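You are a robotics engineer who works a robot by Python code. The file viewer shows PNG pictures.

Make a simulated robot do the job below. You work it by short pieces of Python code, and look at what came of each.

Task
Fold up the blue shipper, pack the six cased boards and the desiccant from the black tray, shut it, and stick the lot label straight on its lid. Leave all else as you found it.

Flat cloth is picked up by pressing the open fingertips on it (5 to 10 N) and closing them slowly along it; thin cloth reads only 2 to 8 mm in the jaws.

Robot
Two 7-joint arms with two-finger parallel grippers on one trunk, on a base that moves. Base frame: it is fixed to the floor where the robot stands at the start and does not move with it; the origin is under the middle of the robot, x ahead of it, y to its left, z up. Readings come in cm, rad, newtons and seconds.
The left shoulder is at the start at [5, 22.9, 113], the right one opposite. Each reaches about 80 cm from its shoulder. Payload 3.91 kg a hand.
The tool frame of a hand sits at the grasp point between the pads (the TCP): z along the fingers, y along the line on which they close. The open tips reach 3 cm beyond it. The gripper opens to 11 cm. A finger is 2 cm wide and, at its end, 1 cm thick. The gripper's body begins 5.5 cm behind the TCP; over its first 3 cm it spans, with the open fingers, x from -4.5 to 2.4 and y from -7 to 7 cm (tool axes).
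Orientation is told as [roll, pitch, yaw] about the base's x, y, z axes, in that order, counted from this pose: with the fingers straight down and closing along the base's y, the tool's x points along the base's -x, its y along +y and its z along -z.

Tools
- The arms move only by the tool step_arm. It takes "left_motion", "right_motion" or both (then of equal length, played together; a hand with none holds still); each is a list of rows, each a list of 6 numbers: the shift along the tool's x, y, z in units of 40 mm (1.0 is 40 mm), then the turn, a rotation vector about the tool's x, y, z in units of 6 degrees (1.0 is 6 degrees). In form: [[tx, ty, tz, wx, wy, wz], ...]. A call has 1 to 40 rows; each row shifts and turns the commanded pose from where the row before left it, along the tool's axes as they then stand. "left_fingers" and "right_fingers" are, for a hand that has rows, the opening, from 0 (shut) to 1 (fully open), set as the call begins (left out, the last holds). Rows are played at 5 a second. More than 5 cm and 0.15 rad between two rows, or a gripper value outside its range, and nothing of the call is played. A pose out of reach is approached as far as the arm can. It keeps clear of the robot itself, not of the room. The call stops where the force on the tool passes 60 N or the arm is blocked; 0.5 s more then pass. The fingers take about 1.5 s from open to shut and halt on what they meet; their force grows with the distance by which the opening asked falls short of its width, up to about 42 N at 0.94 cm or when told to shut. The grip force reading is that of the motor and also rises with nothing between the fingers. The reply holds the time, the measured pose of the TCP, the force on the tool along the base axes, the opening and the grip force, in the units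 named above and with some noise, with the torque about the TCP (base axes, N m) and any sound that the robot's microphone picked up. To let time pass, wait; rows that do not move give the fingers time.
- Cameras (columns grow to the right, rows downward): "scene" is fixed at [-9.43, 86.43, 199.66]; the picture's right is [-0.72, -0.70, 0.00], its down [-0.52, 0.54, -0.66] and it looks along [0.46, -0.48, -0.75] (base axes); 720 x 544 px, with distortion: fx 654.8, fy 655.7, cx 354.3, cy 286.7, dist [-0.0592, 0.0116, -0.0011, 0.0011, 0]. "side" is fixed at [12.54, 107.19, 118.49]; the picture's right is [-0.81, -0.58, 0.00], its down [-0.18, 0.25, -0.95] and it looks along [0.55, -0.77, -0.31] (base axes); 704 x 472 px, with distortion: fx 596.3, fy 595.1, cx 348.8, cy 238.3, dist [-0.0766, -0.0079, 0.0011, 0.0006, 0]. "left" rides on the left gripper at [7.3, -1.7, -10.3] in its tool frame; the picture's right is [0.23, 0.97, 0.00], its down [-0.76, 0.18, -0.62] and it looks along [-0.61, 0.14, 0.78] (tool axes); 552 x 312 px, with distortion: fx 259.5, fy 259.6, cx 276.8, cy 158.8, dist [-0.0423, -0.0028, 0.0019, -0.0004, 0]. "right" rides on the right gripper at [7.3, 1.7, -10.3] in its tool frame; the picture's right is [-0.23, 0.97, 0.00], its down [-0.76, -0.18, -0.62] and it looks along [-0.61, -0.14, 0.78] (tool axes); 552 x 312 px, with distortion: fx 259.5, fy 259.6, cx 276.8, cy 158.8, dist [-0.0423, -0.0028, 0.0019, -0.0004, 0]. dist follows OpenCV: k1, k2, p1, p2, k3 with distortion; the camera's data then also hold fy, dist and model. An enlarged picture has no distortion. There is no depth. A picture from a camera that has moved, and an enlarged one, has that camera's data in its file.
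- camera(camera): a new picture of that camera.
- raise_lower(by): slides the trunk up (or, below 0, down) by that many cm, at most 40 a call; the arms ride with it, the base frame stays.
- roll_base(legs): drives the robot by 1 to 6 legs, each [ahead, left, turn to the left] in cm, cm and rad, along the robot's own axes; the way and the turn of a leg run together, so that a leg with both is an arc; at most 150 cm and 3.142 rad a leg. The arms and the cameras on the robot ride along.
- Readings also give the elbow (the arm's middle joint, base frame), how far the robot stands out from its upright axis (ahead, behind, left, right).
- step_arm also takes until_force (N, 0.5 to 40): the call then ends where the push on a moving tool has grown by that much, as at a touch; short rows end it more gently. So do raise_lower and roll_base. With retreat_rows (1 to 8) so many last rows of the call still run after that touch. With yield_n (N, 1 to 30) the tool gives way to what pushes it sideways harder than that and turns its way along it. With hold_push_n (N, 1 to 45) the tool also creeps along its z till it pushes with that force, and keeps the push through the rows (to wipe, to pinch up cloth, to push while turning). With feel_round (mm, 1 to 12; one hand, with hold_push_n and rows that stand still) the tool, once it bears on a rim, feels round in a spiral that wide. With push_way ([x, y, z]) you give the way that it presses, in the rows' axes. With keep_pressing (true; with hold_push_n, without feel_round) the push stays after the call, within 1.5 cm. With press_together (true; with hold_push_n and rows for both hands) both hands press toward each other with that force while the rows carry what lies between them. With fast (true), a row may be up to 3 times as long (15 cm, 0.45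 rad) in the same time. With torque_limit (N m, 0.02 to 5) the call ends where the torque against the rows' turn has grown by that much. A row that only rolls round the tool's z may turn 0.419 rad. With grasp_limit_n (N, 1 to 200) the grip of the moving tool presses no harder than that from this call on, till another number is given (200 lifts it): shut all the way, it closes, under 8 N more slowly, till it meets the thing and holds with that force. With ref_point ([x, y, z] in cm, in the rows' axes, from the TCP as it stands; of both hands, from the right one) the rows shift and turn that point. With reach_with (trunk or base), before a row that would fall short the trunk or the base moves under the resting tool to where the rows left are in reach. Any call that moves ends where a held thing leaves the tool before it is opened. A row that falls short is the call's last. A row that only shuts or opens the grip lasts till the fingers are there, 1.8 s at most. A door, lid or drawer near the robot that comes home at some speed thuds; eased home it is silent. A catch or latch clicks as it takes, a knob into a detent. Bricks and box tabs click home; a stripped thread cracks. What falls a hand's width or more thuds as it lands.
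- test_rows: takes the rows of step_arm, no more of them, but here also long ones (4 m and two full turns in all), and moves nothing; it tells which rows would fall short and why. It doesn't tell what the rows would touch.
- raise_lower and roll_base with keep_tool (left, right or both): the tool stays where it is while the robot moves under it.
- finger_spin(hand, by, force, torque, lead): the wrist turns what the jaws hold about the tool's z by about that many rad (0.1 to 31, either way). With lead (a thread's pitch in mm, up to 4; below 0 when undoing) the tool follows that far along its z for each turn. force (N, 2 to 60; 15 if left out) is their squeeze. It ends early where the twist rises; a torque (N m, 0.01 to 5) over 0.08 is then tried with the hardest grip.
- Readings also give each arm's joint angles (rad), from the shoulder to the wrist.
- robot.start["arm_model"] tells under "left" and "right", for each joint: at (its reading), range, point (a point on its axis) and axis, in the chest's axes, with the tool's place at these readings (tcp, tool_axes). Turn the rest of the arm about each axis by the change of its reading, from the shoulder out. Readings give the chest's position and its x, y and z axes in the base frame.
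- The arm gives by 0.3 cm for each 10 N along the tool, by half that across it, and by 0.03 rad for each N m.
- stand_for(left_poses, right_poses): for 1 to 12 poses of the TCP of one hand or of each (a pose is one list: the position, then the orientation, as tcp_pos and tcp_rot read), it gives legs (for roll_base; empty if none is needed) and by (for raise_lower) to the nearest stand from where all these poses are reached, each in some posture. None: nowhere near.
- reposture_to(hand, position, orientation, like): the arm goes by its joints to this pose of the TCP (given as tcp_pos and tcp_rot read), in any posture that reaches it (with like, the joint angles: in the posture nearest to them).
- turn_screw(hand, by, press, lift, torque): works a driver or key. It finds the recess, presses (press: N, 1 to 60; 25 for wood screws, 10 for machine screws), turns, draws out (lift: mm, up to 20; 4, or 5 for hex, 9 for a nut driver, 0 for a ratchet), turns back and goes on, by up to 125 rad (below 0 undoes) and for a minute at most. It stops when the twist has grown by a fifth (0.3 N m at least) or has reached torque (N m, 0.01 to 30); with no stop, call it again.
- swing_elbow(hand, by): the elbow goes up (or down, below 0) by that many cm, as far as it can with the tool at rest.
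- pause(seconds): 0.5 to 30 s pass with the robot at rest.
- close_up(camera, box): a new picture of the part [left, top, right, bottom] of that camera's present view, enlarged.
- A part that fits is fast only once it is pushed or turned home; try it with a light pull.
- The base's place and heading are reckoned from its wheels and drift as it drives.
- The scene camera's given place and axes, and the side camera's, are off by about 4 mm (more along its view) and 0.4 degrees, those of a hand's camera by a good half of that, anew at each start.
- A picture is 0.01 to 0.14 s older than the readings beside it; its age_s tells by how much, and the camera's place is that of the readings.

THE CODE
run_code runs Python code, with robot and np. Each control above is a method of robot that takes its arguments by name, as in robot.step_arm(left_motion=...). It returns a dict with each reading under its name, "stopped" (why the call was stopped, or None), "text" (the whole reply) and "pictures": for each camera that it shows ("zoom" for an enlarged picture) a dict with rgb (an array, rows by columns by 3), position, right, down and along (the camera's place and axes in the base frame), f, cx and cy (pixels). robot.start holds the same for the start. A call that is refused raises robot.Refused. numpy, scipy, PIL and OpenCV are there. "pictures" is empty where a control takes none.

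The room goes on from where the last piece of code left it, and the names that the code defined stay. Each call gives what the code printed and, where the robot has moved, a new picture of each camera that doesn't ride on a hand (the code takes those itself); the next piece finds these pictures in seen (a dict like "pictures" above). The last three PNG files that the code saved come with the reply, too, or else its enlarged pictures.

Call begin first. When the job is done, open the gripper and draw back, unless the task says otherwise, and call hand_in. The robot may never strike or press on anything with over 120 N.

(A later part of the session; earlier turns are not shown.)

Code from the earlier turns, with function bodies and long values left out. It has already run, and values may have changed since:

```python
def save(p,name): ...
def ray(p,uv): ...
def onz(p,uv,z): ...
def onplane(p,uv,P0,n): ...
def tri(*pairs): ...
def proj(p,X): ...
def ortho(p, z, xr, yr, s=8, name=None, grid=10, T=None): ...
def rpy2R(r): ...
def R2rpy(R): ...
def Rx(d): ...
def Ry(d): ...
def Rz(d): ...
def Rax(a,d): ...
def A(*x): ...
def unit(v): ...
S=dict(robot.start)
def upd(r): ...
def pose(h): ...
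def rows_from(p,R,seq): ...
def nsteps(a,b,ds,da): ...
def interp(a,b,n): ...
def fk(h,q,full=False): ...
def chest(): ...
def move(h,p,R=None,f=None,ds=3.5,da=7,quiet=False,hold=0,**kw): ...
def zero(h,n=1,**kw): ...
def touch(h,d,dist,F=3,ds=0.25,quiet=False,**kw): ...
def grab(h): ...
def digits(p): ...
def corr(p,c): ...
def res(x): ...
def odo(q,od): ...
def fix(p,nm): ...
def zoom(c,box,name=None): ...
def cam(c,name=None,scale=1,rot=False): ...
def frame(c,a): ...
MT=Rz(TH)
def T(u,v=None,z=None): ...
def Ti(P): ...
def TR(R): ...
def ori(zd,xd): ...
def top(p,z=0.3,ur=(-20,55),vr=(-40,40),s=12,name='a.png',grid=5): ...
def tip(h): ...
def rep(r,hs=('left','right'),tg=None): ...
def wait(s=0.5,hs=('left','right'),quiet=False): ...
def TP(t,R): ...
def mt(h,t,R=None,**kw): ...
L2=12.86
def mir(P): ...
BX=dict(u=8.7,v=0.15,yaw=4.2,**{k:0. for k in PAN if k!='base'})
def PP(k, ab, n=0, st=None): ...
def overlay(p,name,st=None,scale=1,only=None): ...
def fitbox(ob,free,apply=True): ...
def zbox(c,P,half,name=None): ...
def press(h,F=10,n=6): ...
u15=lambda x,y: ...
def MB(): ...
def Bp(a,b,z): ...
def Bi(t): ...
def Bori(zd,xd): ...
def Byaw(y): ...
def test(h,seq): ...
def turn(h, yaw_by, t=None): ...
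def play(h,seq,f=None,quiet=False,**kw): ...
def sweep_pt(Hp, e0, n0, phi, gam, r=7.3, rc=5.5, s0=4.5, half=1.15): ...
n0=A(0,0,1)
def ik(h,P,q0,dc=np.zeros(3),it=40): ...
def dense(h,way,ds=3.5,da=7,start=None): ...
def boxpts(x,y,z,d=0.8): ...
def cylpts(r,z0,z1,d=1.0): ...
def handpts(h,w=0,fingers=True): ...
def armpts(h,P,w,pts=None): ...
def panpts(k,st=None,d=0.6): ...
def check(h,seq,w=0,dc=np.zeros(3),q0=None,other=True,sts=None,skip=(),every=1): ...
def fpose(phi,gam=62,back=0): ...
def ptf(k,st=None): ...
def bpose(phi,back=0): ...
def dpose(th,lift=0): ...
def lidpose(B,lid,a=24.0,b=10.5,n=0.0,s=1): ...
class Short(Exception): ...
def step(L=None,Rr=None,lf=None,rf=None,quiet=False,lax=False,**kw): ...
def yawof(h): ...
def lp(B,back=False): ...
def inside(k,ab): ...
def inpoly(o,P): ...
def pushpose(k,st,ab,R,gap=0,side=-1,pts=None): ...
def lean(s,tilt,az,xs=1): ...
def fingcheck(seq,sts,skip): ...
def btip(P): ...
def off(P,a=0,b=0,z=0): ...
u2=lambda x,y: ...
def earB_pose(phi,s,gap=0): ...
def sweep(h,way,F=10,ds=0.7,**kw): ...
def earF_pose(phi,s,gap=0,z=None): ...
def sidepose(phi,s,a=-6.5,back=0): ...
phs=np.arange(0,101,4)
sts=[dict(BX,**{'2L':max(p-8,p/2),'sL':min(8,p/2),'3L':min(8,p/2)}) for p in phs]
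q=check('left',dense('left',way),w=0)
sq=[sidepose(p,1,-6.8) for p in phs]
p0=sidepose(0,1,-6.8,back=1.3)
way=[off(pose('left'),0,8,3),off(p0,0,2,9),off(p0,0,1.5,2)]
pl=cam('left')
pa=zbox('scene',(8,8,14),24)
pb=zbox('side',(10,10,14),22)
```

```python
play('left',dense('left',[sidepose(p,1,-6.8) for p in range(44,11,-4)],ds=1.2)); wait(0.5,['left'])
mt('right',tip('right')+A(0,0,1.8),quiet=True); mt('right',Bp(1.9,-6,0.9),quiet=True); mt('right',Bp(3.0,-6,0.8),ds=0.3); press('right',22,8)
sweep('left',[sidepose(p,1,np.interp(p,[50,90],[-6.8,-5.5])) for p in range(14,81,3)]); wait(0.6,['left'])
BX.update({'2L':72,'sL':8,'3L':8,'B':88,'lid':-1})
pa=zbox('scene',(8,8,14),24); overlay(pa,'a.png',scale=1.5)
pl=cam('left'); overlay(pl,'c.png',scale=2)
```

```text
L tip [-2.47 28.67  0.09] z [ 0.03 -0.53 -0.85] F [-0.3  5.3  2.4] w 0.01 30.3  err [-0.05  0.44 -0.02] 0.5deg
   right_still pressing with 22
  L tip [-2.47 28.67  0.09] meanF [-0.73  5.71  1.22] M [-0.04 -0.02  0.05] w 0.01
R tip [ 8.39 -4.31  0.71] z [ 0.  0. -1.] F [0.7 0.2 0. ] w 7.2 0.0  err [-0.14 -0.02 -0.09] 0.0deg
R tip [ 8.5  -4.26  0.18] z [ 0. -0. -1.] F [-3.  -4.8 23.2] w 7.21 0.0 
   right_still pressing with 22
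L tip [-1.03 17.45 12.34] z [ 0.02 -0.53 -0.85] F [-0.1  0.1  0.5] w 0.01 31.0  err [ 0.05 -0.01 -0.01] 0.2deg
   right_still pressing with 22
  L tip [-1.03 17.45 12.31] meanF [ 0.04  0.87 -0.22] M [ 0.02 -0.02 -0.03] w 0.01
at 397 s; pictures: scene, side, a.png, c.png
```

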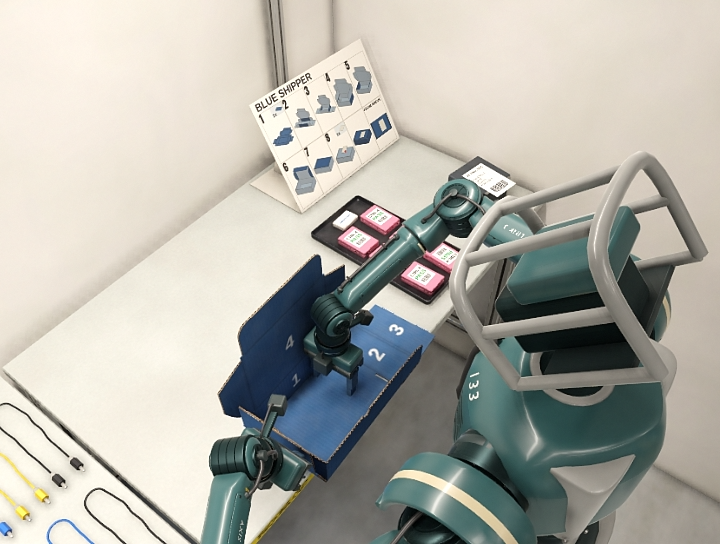

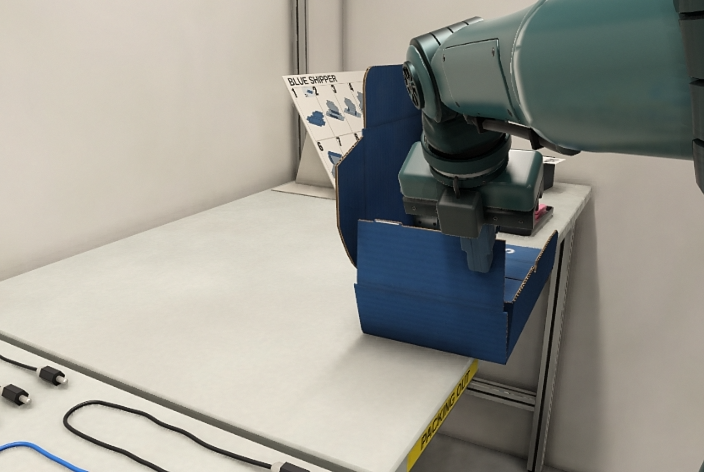

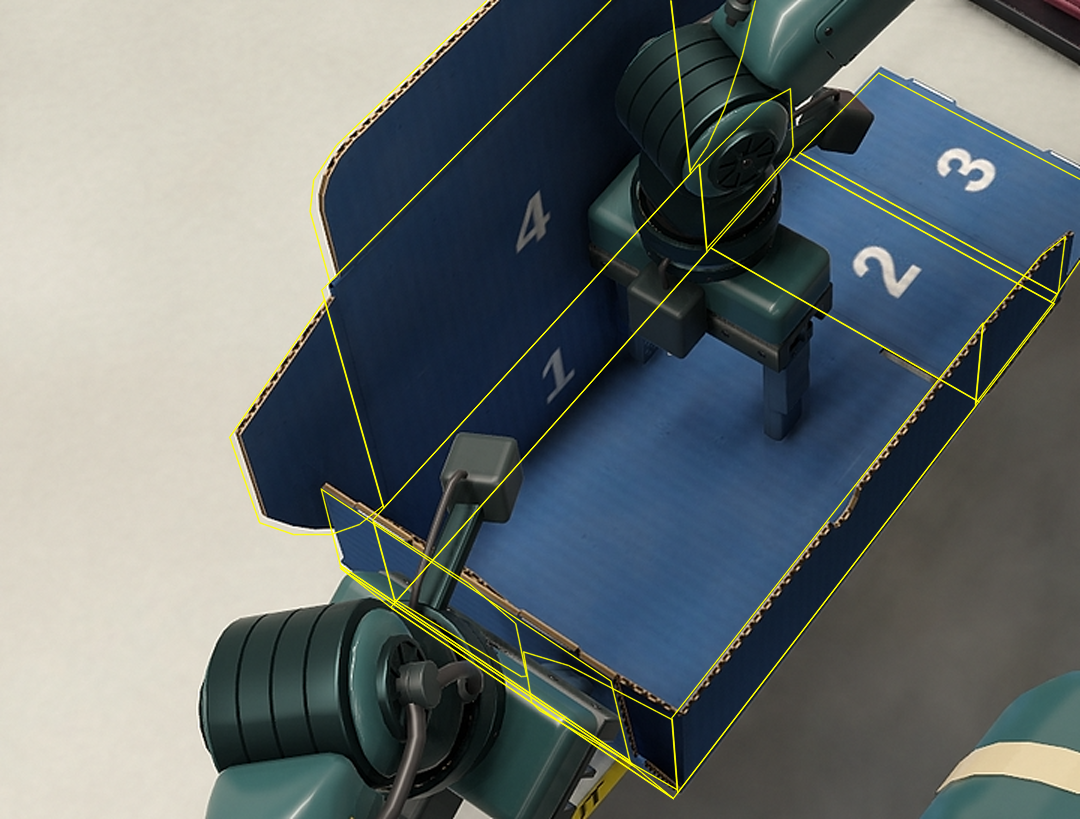

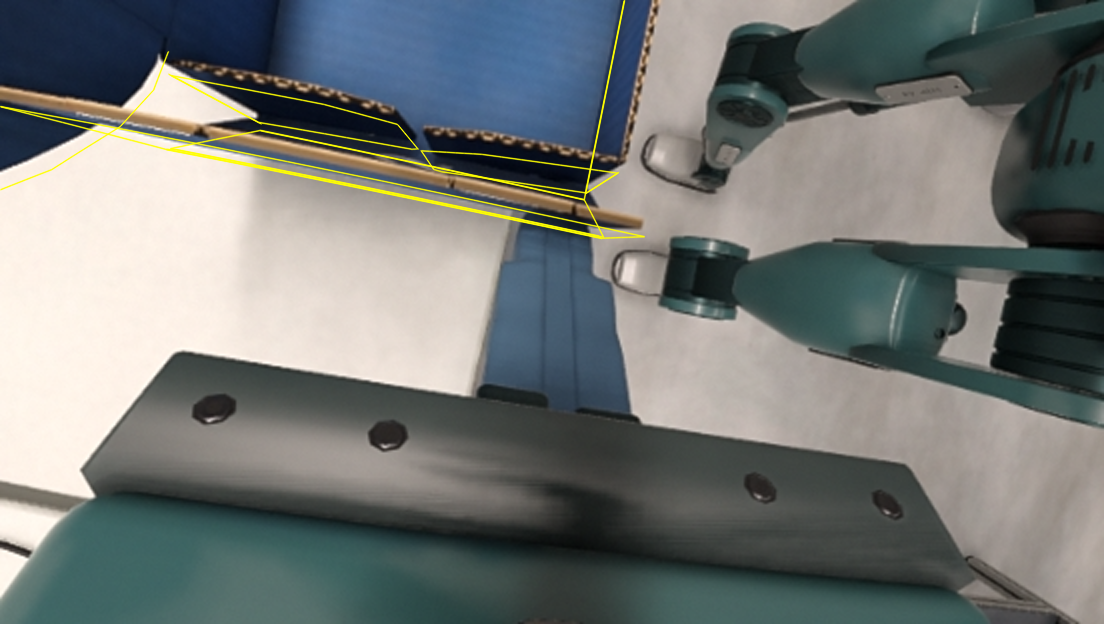

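```python
BX.update(v=1.3,lid=-0.5,B=88.5)
sweep('left',[sidepose(p,1,np.interp(p,[50,90],[-6.8,-5.5])) for p in range(82,105,2)]); wait(0.6,['left'])
BX.update({'2L':90,'sL':15,'3L':15})
pa=zbox('scene',(6,10,8),18); overlay(pa,'a.png',scale=1.5)
pb=zbox('side',(6,10,8),16); overlay(pb,'b.png',scale=1.5)
pl=cam('left'); overlay(pl,'c.png',scale=2)
```

```text
L tip [-0.41 11.74 12.13] z [ 0.02 -0.52 -0.85] F [-1.1  1.2  0.5] w 0.01 30.3  err [ 0.16 -0.06 -0.01] 0.4deg
   right_still pressing with 22
  L tip [-0.41 11.73 12.13] meanF [-1.07  2.45  0.5 ] M [ 0.01  0.04 -0.05] w 0.01
at 400 s; pictures: scene, side, a.png, b.png, c.png
```

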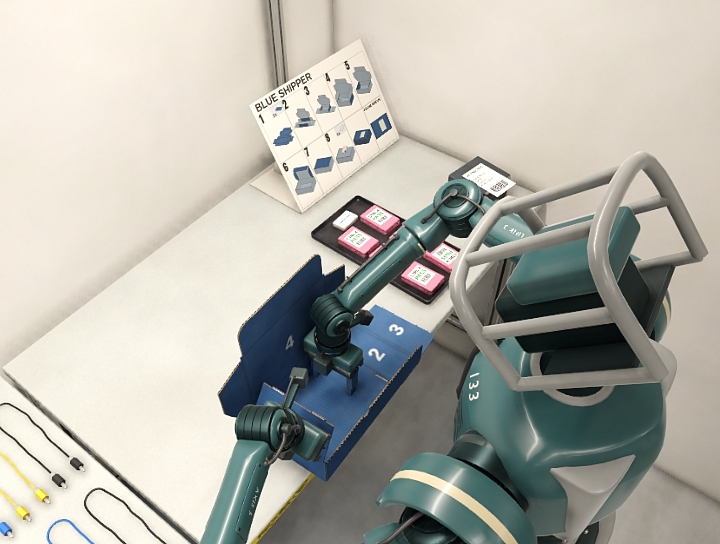

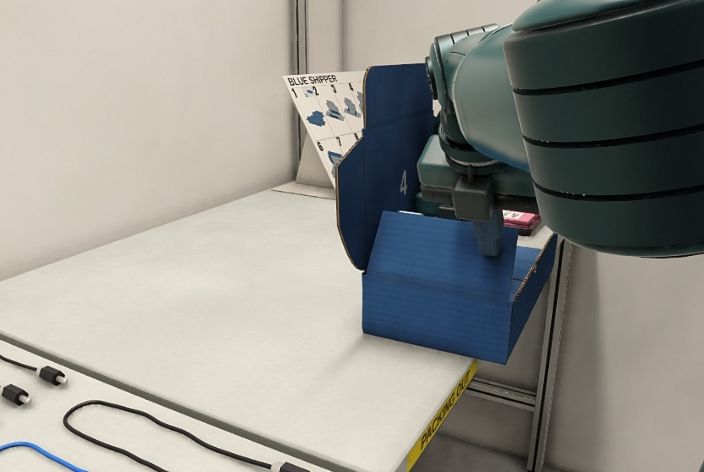

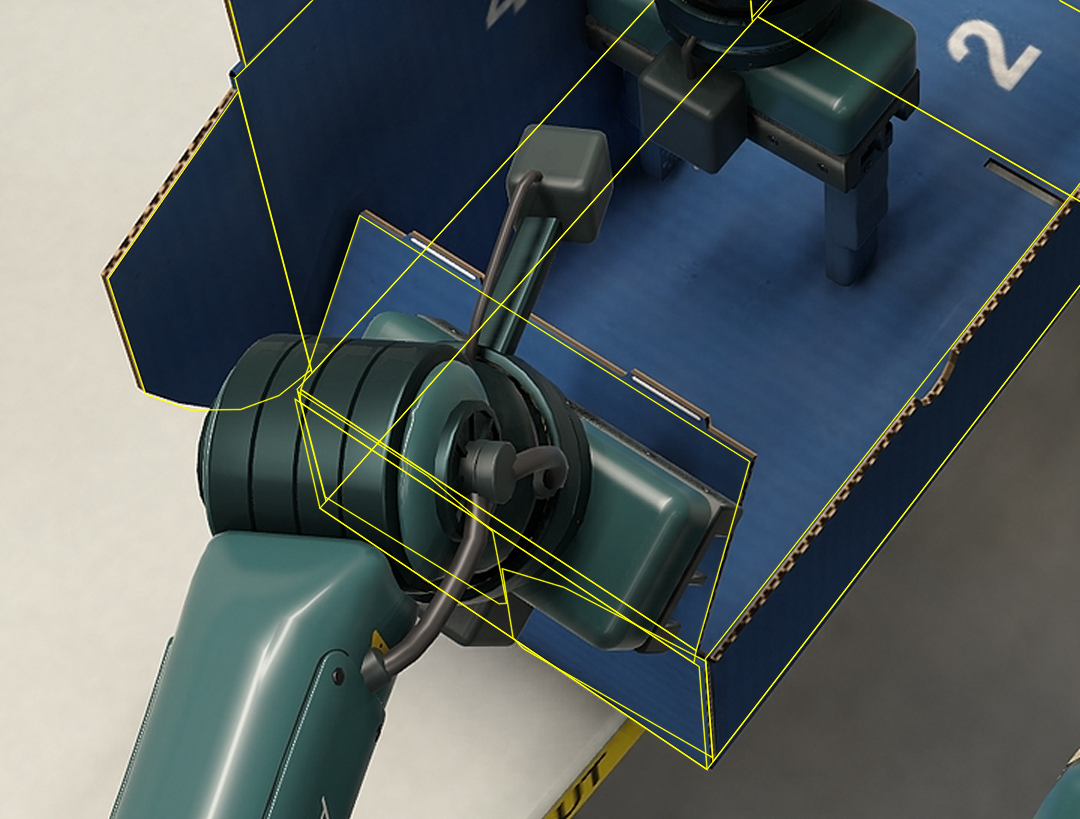

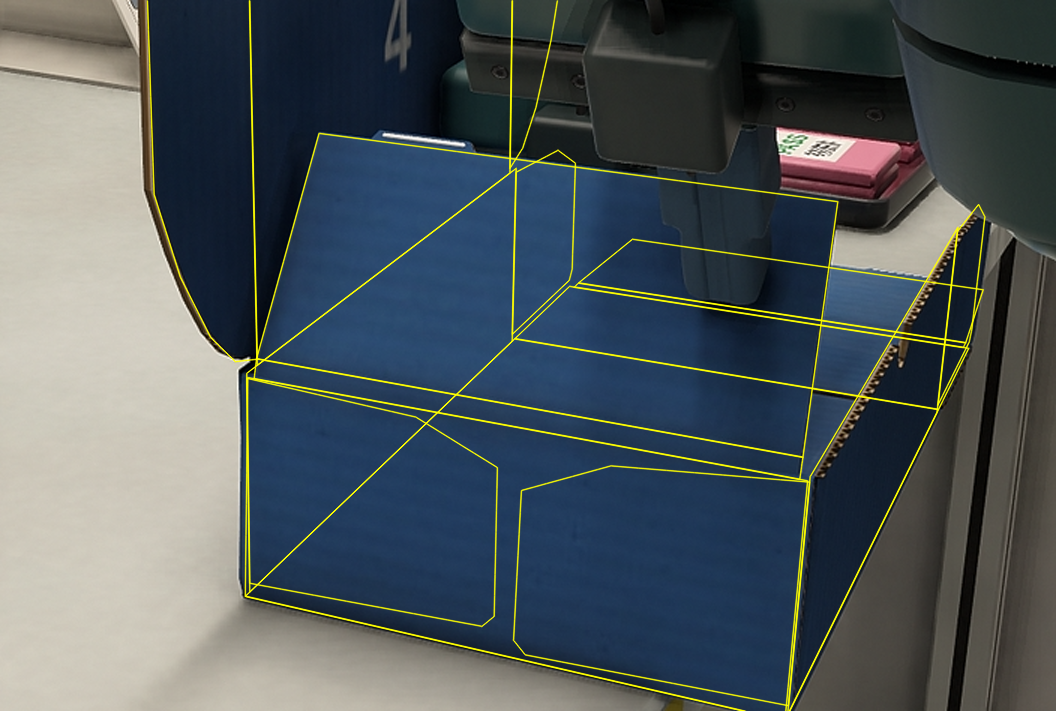

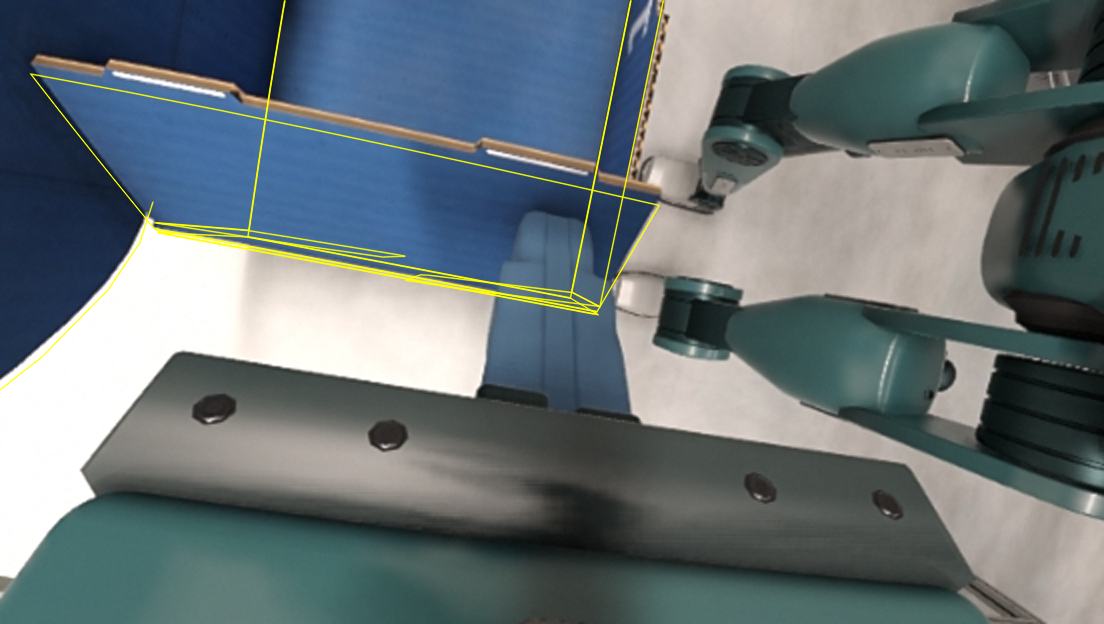

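```python
def rollst(psi,s,two=90):
    n='L' if s>0 else 'R'; return dict(BX,**{'2'+n:two,'s'+n:min(90,psi*0.55),'3'+n:psi-min(90,psi*0.55)})
def roll1(psi,s,a=-5.0):
    n='L' if s>0 else 'R'
    return pushpose('3'+n,rollst(psi,s),(a,s*(20.78+np.interp(psi,[30,80],[5.3,4.8]))),lean(s,32,0,-1))
psis=np.arange(35,81,5); sq=[roll1(p,1) for p in psis]; print(btip(pose('left')),btip(sq[0]),btip(sq[-1]))
check('left',sq,sts=[rollst(p,1) for p in psis])
sweep('left',sq); wait(0.6,['left'])
overlay(zbox('side',(6,10,8),16),'a.png',rollst(80,1),scale=1.3)
t=btip(pose('left')); R=pose('left')[1]
play('left',dense('left',[TP(Bp(-5,11,11.8),R),TP(Bp(-5,15,13),R),TP(Bp(-5,23,13),R)],ds=1)); wait(0.6,['left'])
BX.update(rollst(40,1,55))
pb=zbox('side',(6,12,8),18); overlay(pb,'b.png',scale=1.5)
pl=cam('left'); overlay(pl,'c.png',scale=2)
```

```text
[-5.35 10.63 12.13] [-5.   10.09 12.65] [-5.    7.8   9.25]
left 10 {'err': (0.0, 9), 'ang': (0.0, 9), 'marg': (0.33, 0, 4), 'other': (7.6, 9), 'table': (8.7, 9), 'body': (6.8, 7, 'wL')} q [ 1.02  0.92 -1.34  2.13 -1.74  1.04 -0.4 ]
L tip [-0.06  8.83  9.49] z [ 0.03 -0.53 -0.84] F [-0.7 -1.2  3.2] w 0.01 30.7  err [-0.12 -0.07  0.23] 0.6deg
   right_still pressing with 22
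  L tip [-0.06  8.83  9.48] meanF [-0.34 -1.35  3.71] M [-0.06 -0.01  0.  ] w 0.01
L tip [-0.48 24.09 12.81] z [ 0.02 -0.53 -0.85] F [-0.5 -0.6  0.9] w 0.01 30.7  err [ 0.03 -0.03 -0.18] 0.3deg
   right_still pressing with 22
  L tip [-0.49 24.07 12.79] meanF [0.41 0.11 0.15] M [ 0.02 -0.    0.01] w 0.01
at 408 s; pictures: scene, side, a.png, b.png, c.png
```

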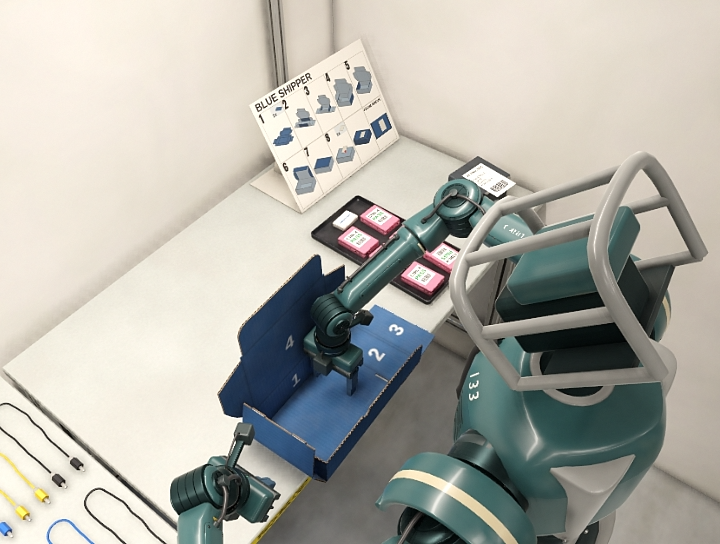

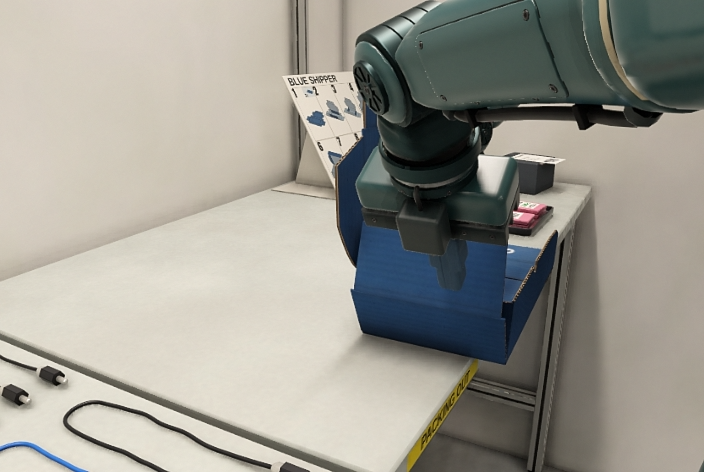

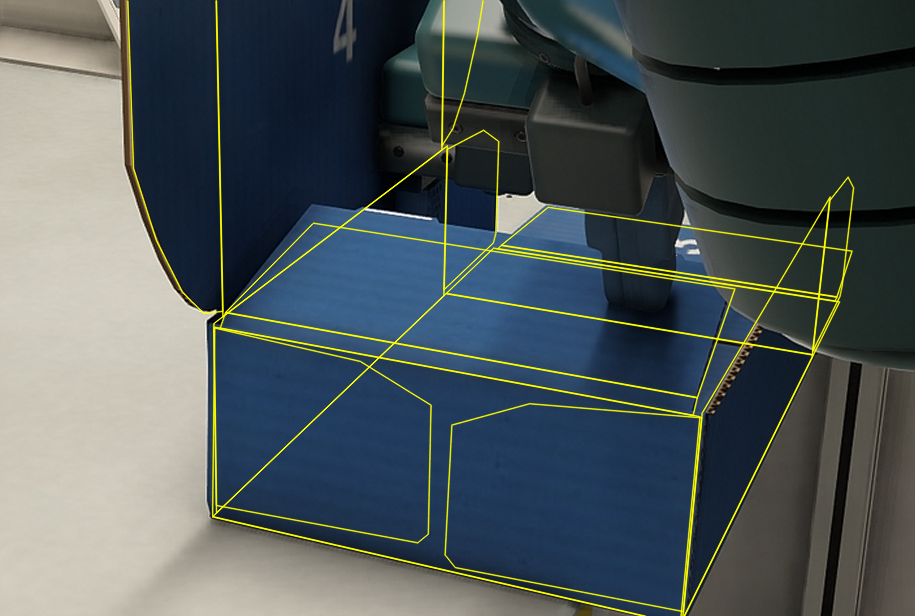

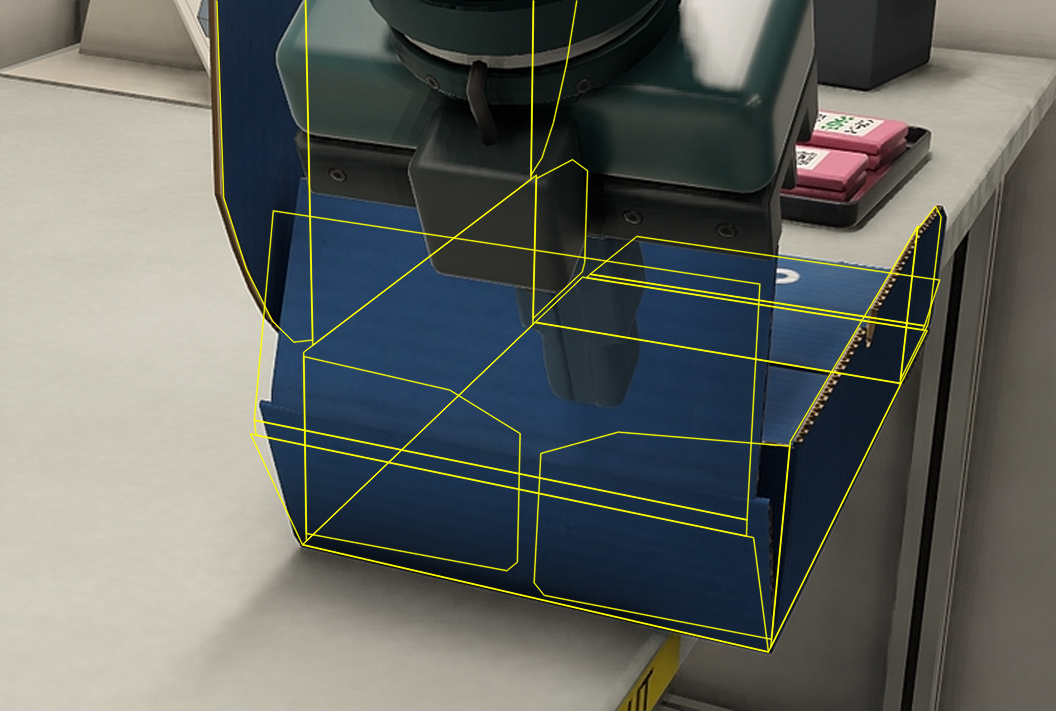

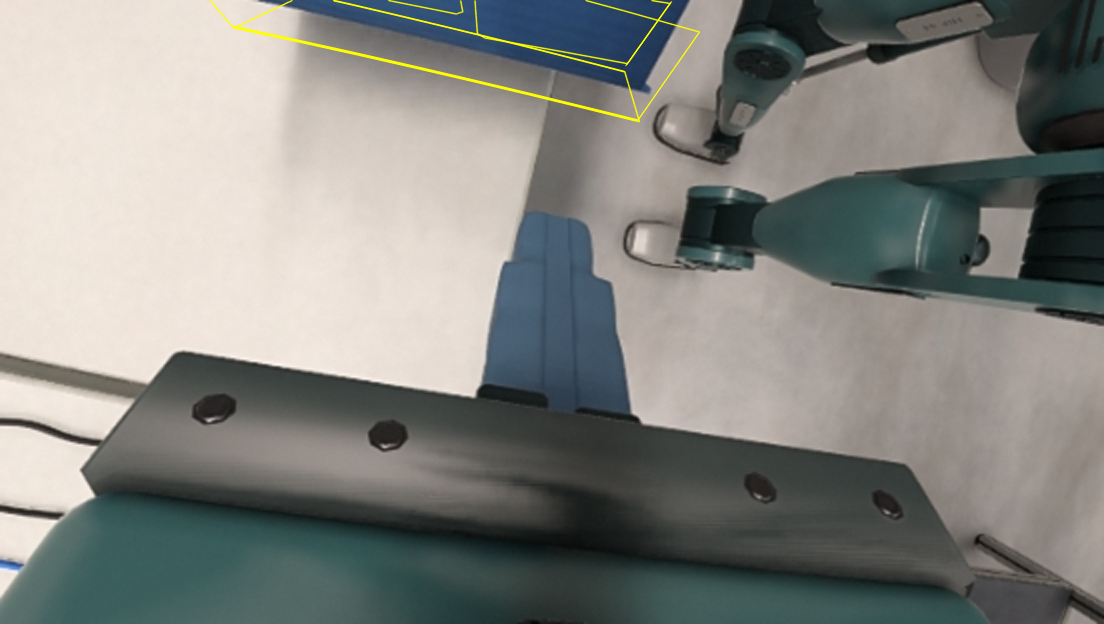

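```python
BX.update(rollst(42,1,64))
way=[TP(Bp(-4,27,17),lean(1,20,0,-1)),TP(Bp(-1,26,17),Byaw(0))]
check('left',dense('left',way),w=6.8); play('left',dense('left',way,ds=2.5,da=6),f=6.8/11)
mt('left',Bp(-7,21,13),Byaw(0)); wait(0.5,quiet=True)
pl=cam('left'); overlay(pl,'c.png',scale=2)
print(S['left_joint angles'])
```

```text
left 16 {'err': (0.0, 15), 'ang': (0.0, 15), 'marg': (0.3, 14, 6), 'other': (19.9, 15), 'table': (14.5, 0), 'body': (8.0, 11, 'wL')} q [ 1.3   1.08 -1.25  2.06 -1.64  1.7  -2.13]
L tip [ 3.54 27.48 17.05] z [-0. -0. -1.] F [-0.3  0.1  0.7] w 6.81 0.1  err [0.17 0.23 0.05] 0.3deg
   right_still pressing with 22
L tip [-2.5  22.1  13.18] z [ 0.  0. -1.] F [0.3 0.3 0. ] w 6.81 0.1  err [-0.07  0.05  0.18] 0.1deg
   right_still pressing with 22
[1.18, 1.026, -1.286, 2.276, -1.756, 1.66, -1.873]
at 414 s; pictures: scene, side, c.png
```

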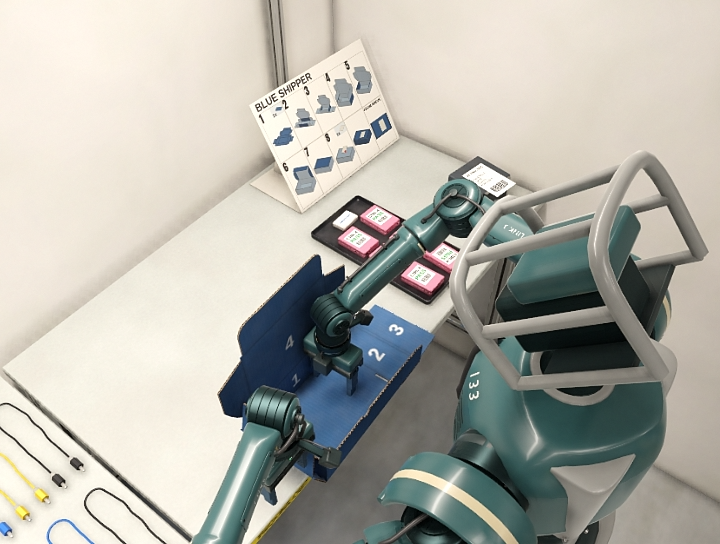

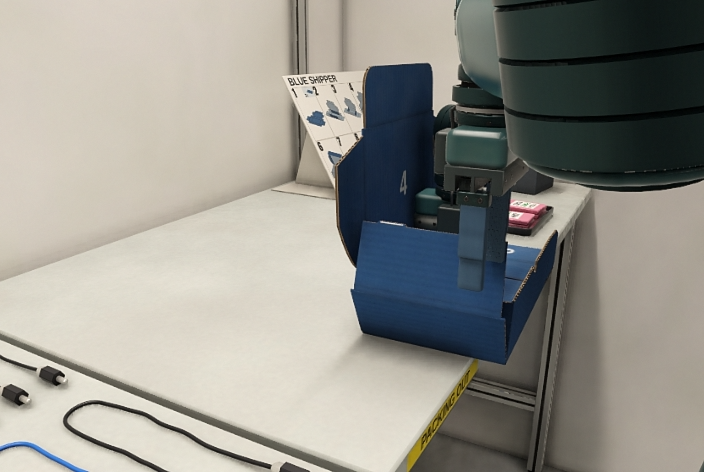

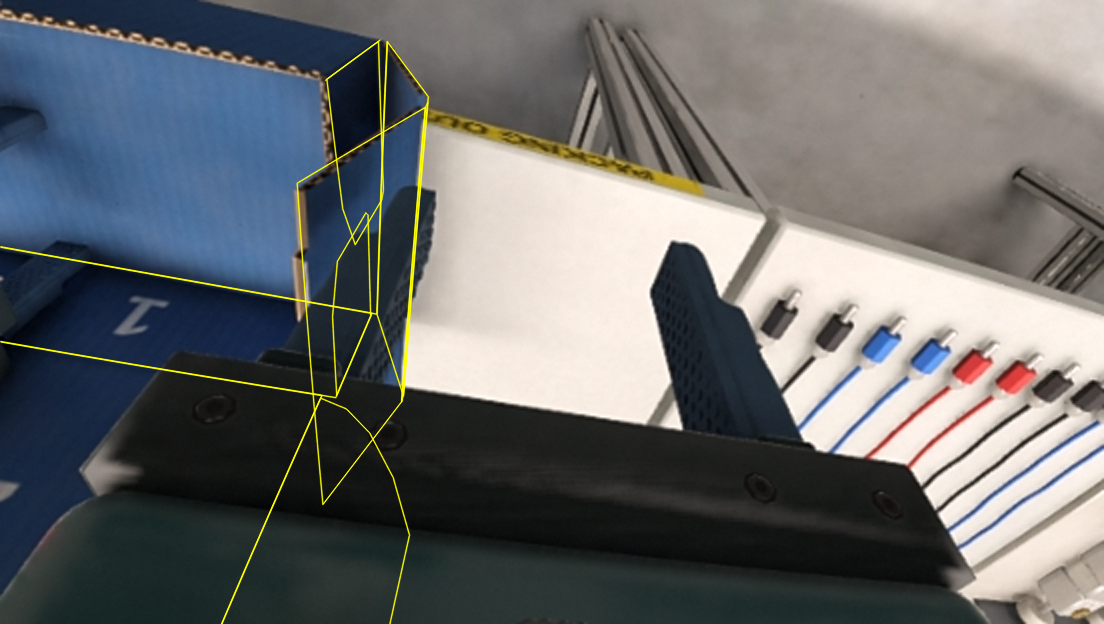

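```python
def roll2(psi,s,w,a=-0.3,r=None):
    n='L' if s>0 else 'R'; st=rollst(psi,s)
    if psi<90:
        c=Bi(PP('3'+n,(0,s*(20.78+np.interp(psi,[30,90],[5.3,5.8]))),-0.15,st)); pad=abs(c[1])+1
    else:
        c=Bi(PP('3'+n,(0,s*(20.78+(r or np.interp(psi,[90,120],[4.8,5.0])))),-0.15,st)); pad=abs(c[1])
    return TP(Bp(a,s*(pad+w/2),c[2]-0.1),Byaw(0)),pad
psis=np.arange(30,106,5); sq=[roll2(p,1,6.8)[0] for p in psis]
print([btip(P).round(1).tolist() for P in sq])
p0=TP(Bp(-0.3,20.5,12.6),Byaw(0))
check('left',dense('left',[p0]+sq),w=6.8)
play('left',dense('left',[p0],ds=1.5))
sweep('left',sq[:9],F=12); sweep('left',sq[9:],F=12); wait(0.6)
BX.update(rollst(105,1))
overlay(zbox('side',(6,10,7),16),'a.png',scale=1.3)
pl=cam('left'); overlay(pl,'c.png',scale=2)
```

```text
[[-0.3, 14.6, 12.6], [-0.3, 14.1, 12.4], [-0.3, 13.7, 12.1], [-0.3, 13.3, 11.9], [-0.3, 12.9, 11.5], [-0.3, 12.5, 11.2], [-0.3, 12.2, 10.8], [-0.3, 11.9, 10.4], [-0.3, 11.6, 9.9], [-0.3, 11.4, 9.4], [-0.3, 11.2, 8.9], [-0.3, 11.1, 8.4], [-0.3, 11.0, 7.9], [-0.3, 10.9, 7.5], [-0.3, 10.9, 7.0], [-0.3, 11.0, 6.6]]
left 19 {'err': (0.0, 18), 'ang': (0.0, 18), 'marg': (0.33, 3, 6), 'other': (4.8, 16), 'table': (6.6, 18), 'body': (0.3, 18, '3L')} q [ 1.17  0.61 -1.43  1.88 -1.91  1.58 -1.85]
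L tip [ 4.17 21.7  12.43] z [-0. -0. -1.] F [-0.1  0.4 -0.2] w 6.81 0.0  err [-0.11 -0.08 -0.17] 0.1deg
   right_still pressing with 22
L tip [ 4.64 12.78  9.85] z [-0. -0. -1.] F [2.4 1.3 1.9] w 6.8 0.3  err [ 0.04 -0.13 -0.06] 0.2deg
   right_still pressing with 22
L tip [ 4.62 12.3   6.67] z [ 0. -0. -1.] F [-0.1  1.1  2.5] w 6.79 0.1  err [-0.01  0.05  0.11] 0.3deg
   right_still pressing with 22
  L tip [ 4.62 12.28  6.67] meanF [0.01 1.03 2.01] M [-0.05  0.02  0.  ] w 6.79
  R tip [ 8.73 -4.24  0.17] meanF [-3.3  -3.68 22.42] M [-0.11  0.28 -0.01] w 7.21
at 422 s; pictures: scene, side, a.png, c.png
```

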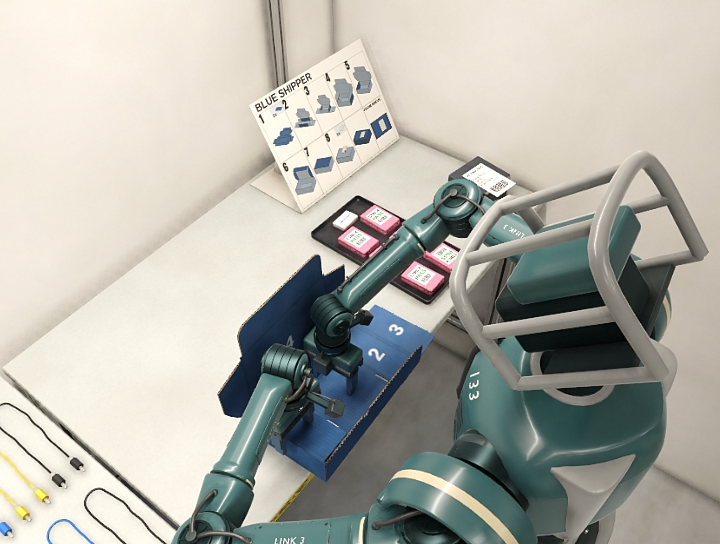

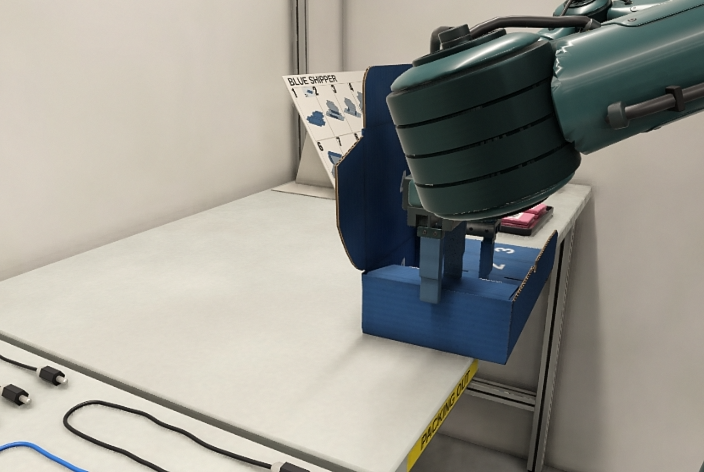

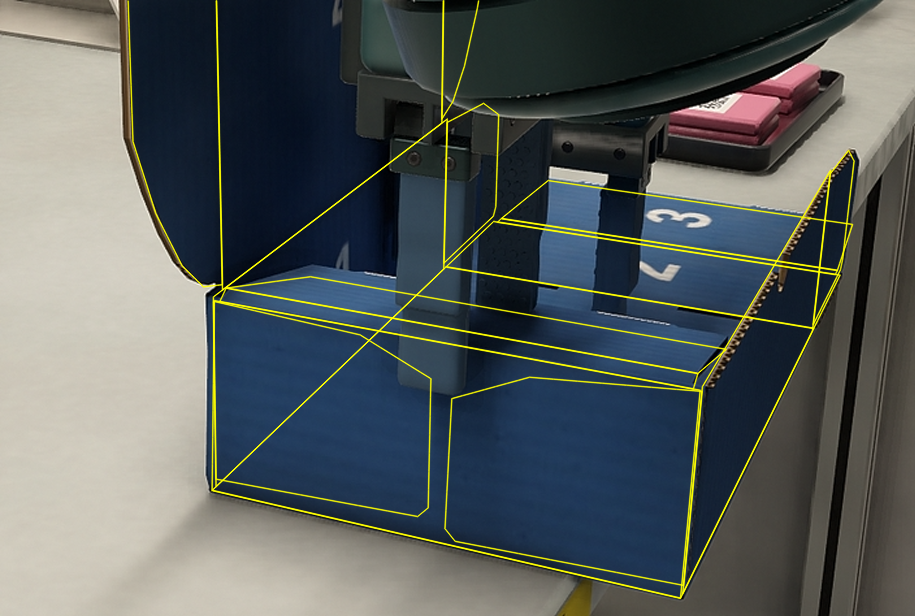

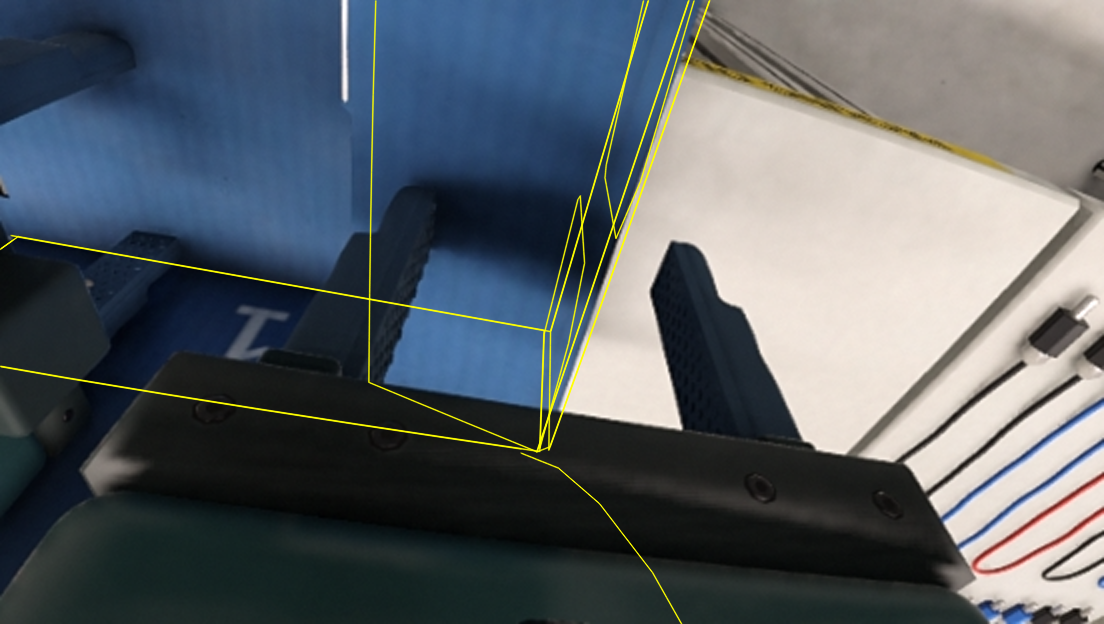

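```python
def rollstep(h,s,psi,outer=13.1,F=15):
    pad=roll2(psi,s,0)[1]; w=outer-pad; P=roll2(psi,s,w)[0]
    seq=interp(pose(h),P,2)
    r=play(h,seq,f=max(0,w/11),until_force=F,quiet=True)
    print(psi,'w',round(w,2),S[h+'_grip_width'],S[h+'_grip_force'],'tip',btip(pose(h)),'F',(np.array(S[h+'_ft_force'])@MT).round(1),[ (k,r[k]) for k in r if k not in robot.start and 'allow' not in k and 'pressing' not in k and 'mean' not in k])
    if r.get('stopped'): raise Short('stopped')
for psi in (112,120,128,135,142,148,154):
    rollstep('left',1,psi)
wait(0.5); BX.update(rollst(154,1))
overlay(zbox('scene',(5,10,5),16),'a.png',scale=1.3)
pl=cam('left'); overlay(pl,'c.png',scale=2)
```

```text
112 w 5.42 5.37 0.1 tip [-0.25 10.28  5.8 ] F [0.3 0.4 2.2] []
120 w 5.2 5.23 0.9 tip [-0.38 10.5   5.33] F [ 0.4 -1.3  1.7] []
128 w 4.85 4.84 0.6 tip [-0.26 10.91  4.6 ] F [-1.7 -0.8  2.3] []
135 w 4.47 4.44 0.3 tip [-0.14 10.89  4.04] F [-0.5 -0.4  4.4] []
142 w 4.03 4.07 1.5 tip [-0.37 10.91  3.83] F [ 0.9 -1.4  3.2] []
148 w 3.62 3.47 1.5 tip [-0.34 11.3   3.35] F [ 0.2 -0.2  5.4] []
STOPPED stopped in row 2 (left hand): the held thing left the tool; the commanded pose is now the measured one
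154 w 3.17 3.18 0.5 tip [-0.38 11.37  2.79] F [-0.2 -2.5  1.3] [('stopped in row 2 (left hand)', 'the held thing left the tool; the commanded pose is now the measured one')]
Traceback (most recent call last):
  File "code55", line 9, in <module>
    rollstep('left',1,psi)
    ~~~~~~~~^^^^^^^^^^^^^^
  File "code55", line 7, in rollstep
    if r.get('stopped'): raise Short('stopped')
                         ^^^^^^^^^^^^^^^^^^^^^^
Short: stopped
at 429 s; pictures: scene, side
```

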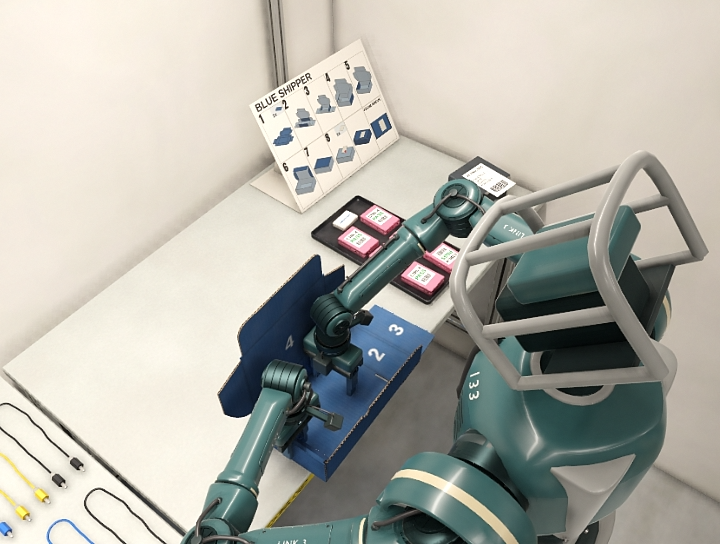

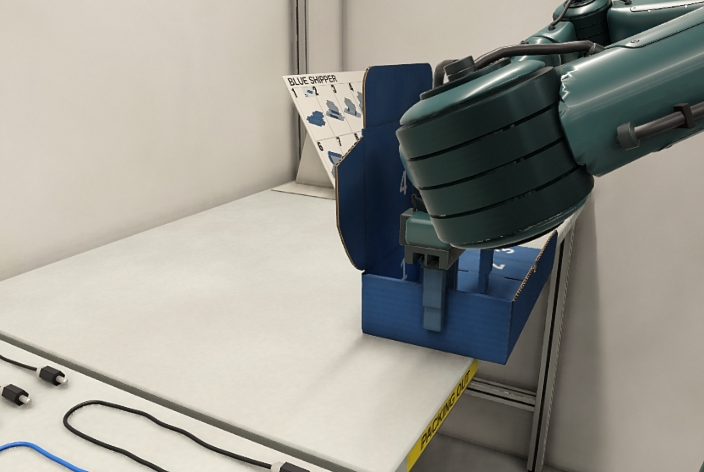

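```python
BX.update(rollst(154,1))
pl=cam('left'); overlay(pl,'a.png',scale=2)
def rollstep(h,s,psi,outer=13.1,F=20):
    pad=roll2(psi,s,0)[1]; w=outer-pad; P=roll2(psi,s,w)[0]
    r=play(h,interp(pose(h),P,2),f=max(0,w/11),until_force=F,quiet=True)
    print(psi,'w',round(w,2),S[h+'_grip_width'],S[h+'_grip_force'],'tip',btip(pose(h)),'F',(np.array(S[h+'_ft_force'])@MT).round(1),[ (k,r[k]) for k in r if k not in robot.start and 'allow' not in k and 'pressing' not in k and 'mean' not in k and 'stopped' not in k])
    if r.get('stopped') and 'held thing' not in r['stopped']: raise Short('stopped')
for psi in (160,165,170,175):
    rollstep('left',1,psi,outer=13.05)
wait(0.5); BX.update(rollst(175,1))
pl=cam('left'); overlay(pl,'b.png',scale=2)
cam('right','c.png',2);
```

```text
160 w 2.65 2.68 1.2 tip [-0.25 11.7   2.93] F [ 0.2 -2.4 -0.4] []
165 w 2.24 2.43 6.3 tip [-0.25 11.68  2.93] F [-1.3 -3.1  8.2] []
170 w 1.82 2.27 17.6 tip [-0.34 11.83  2.81] F [-1.9 -8.1 20.1] []
175 w 1.39 1.97 24.7 tip [-0.29 11.89  2.8 ] F [ -5.2 -12.   24.9] []
  L tip [ 4.6  13.18  2.8 ] meanF [ -4.82 -11.62  25.35] M [-0.99  0.04  0.  ] w 1.96
  R tip [ 8.73 -4.19  0.17] meanF [ 1.79 -0.78 21.87] M [-0.11  0.4  -0.01] w 7.21
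at 433 s; pictures: scene, side, a.png, b.png, c.png
```

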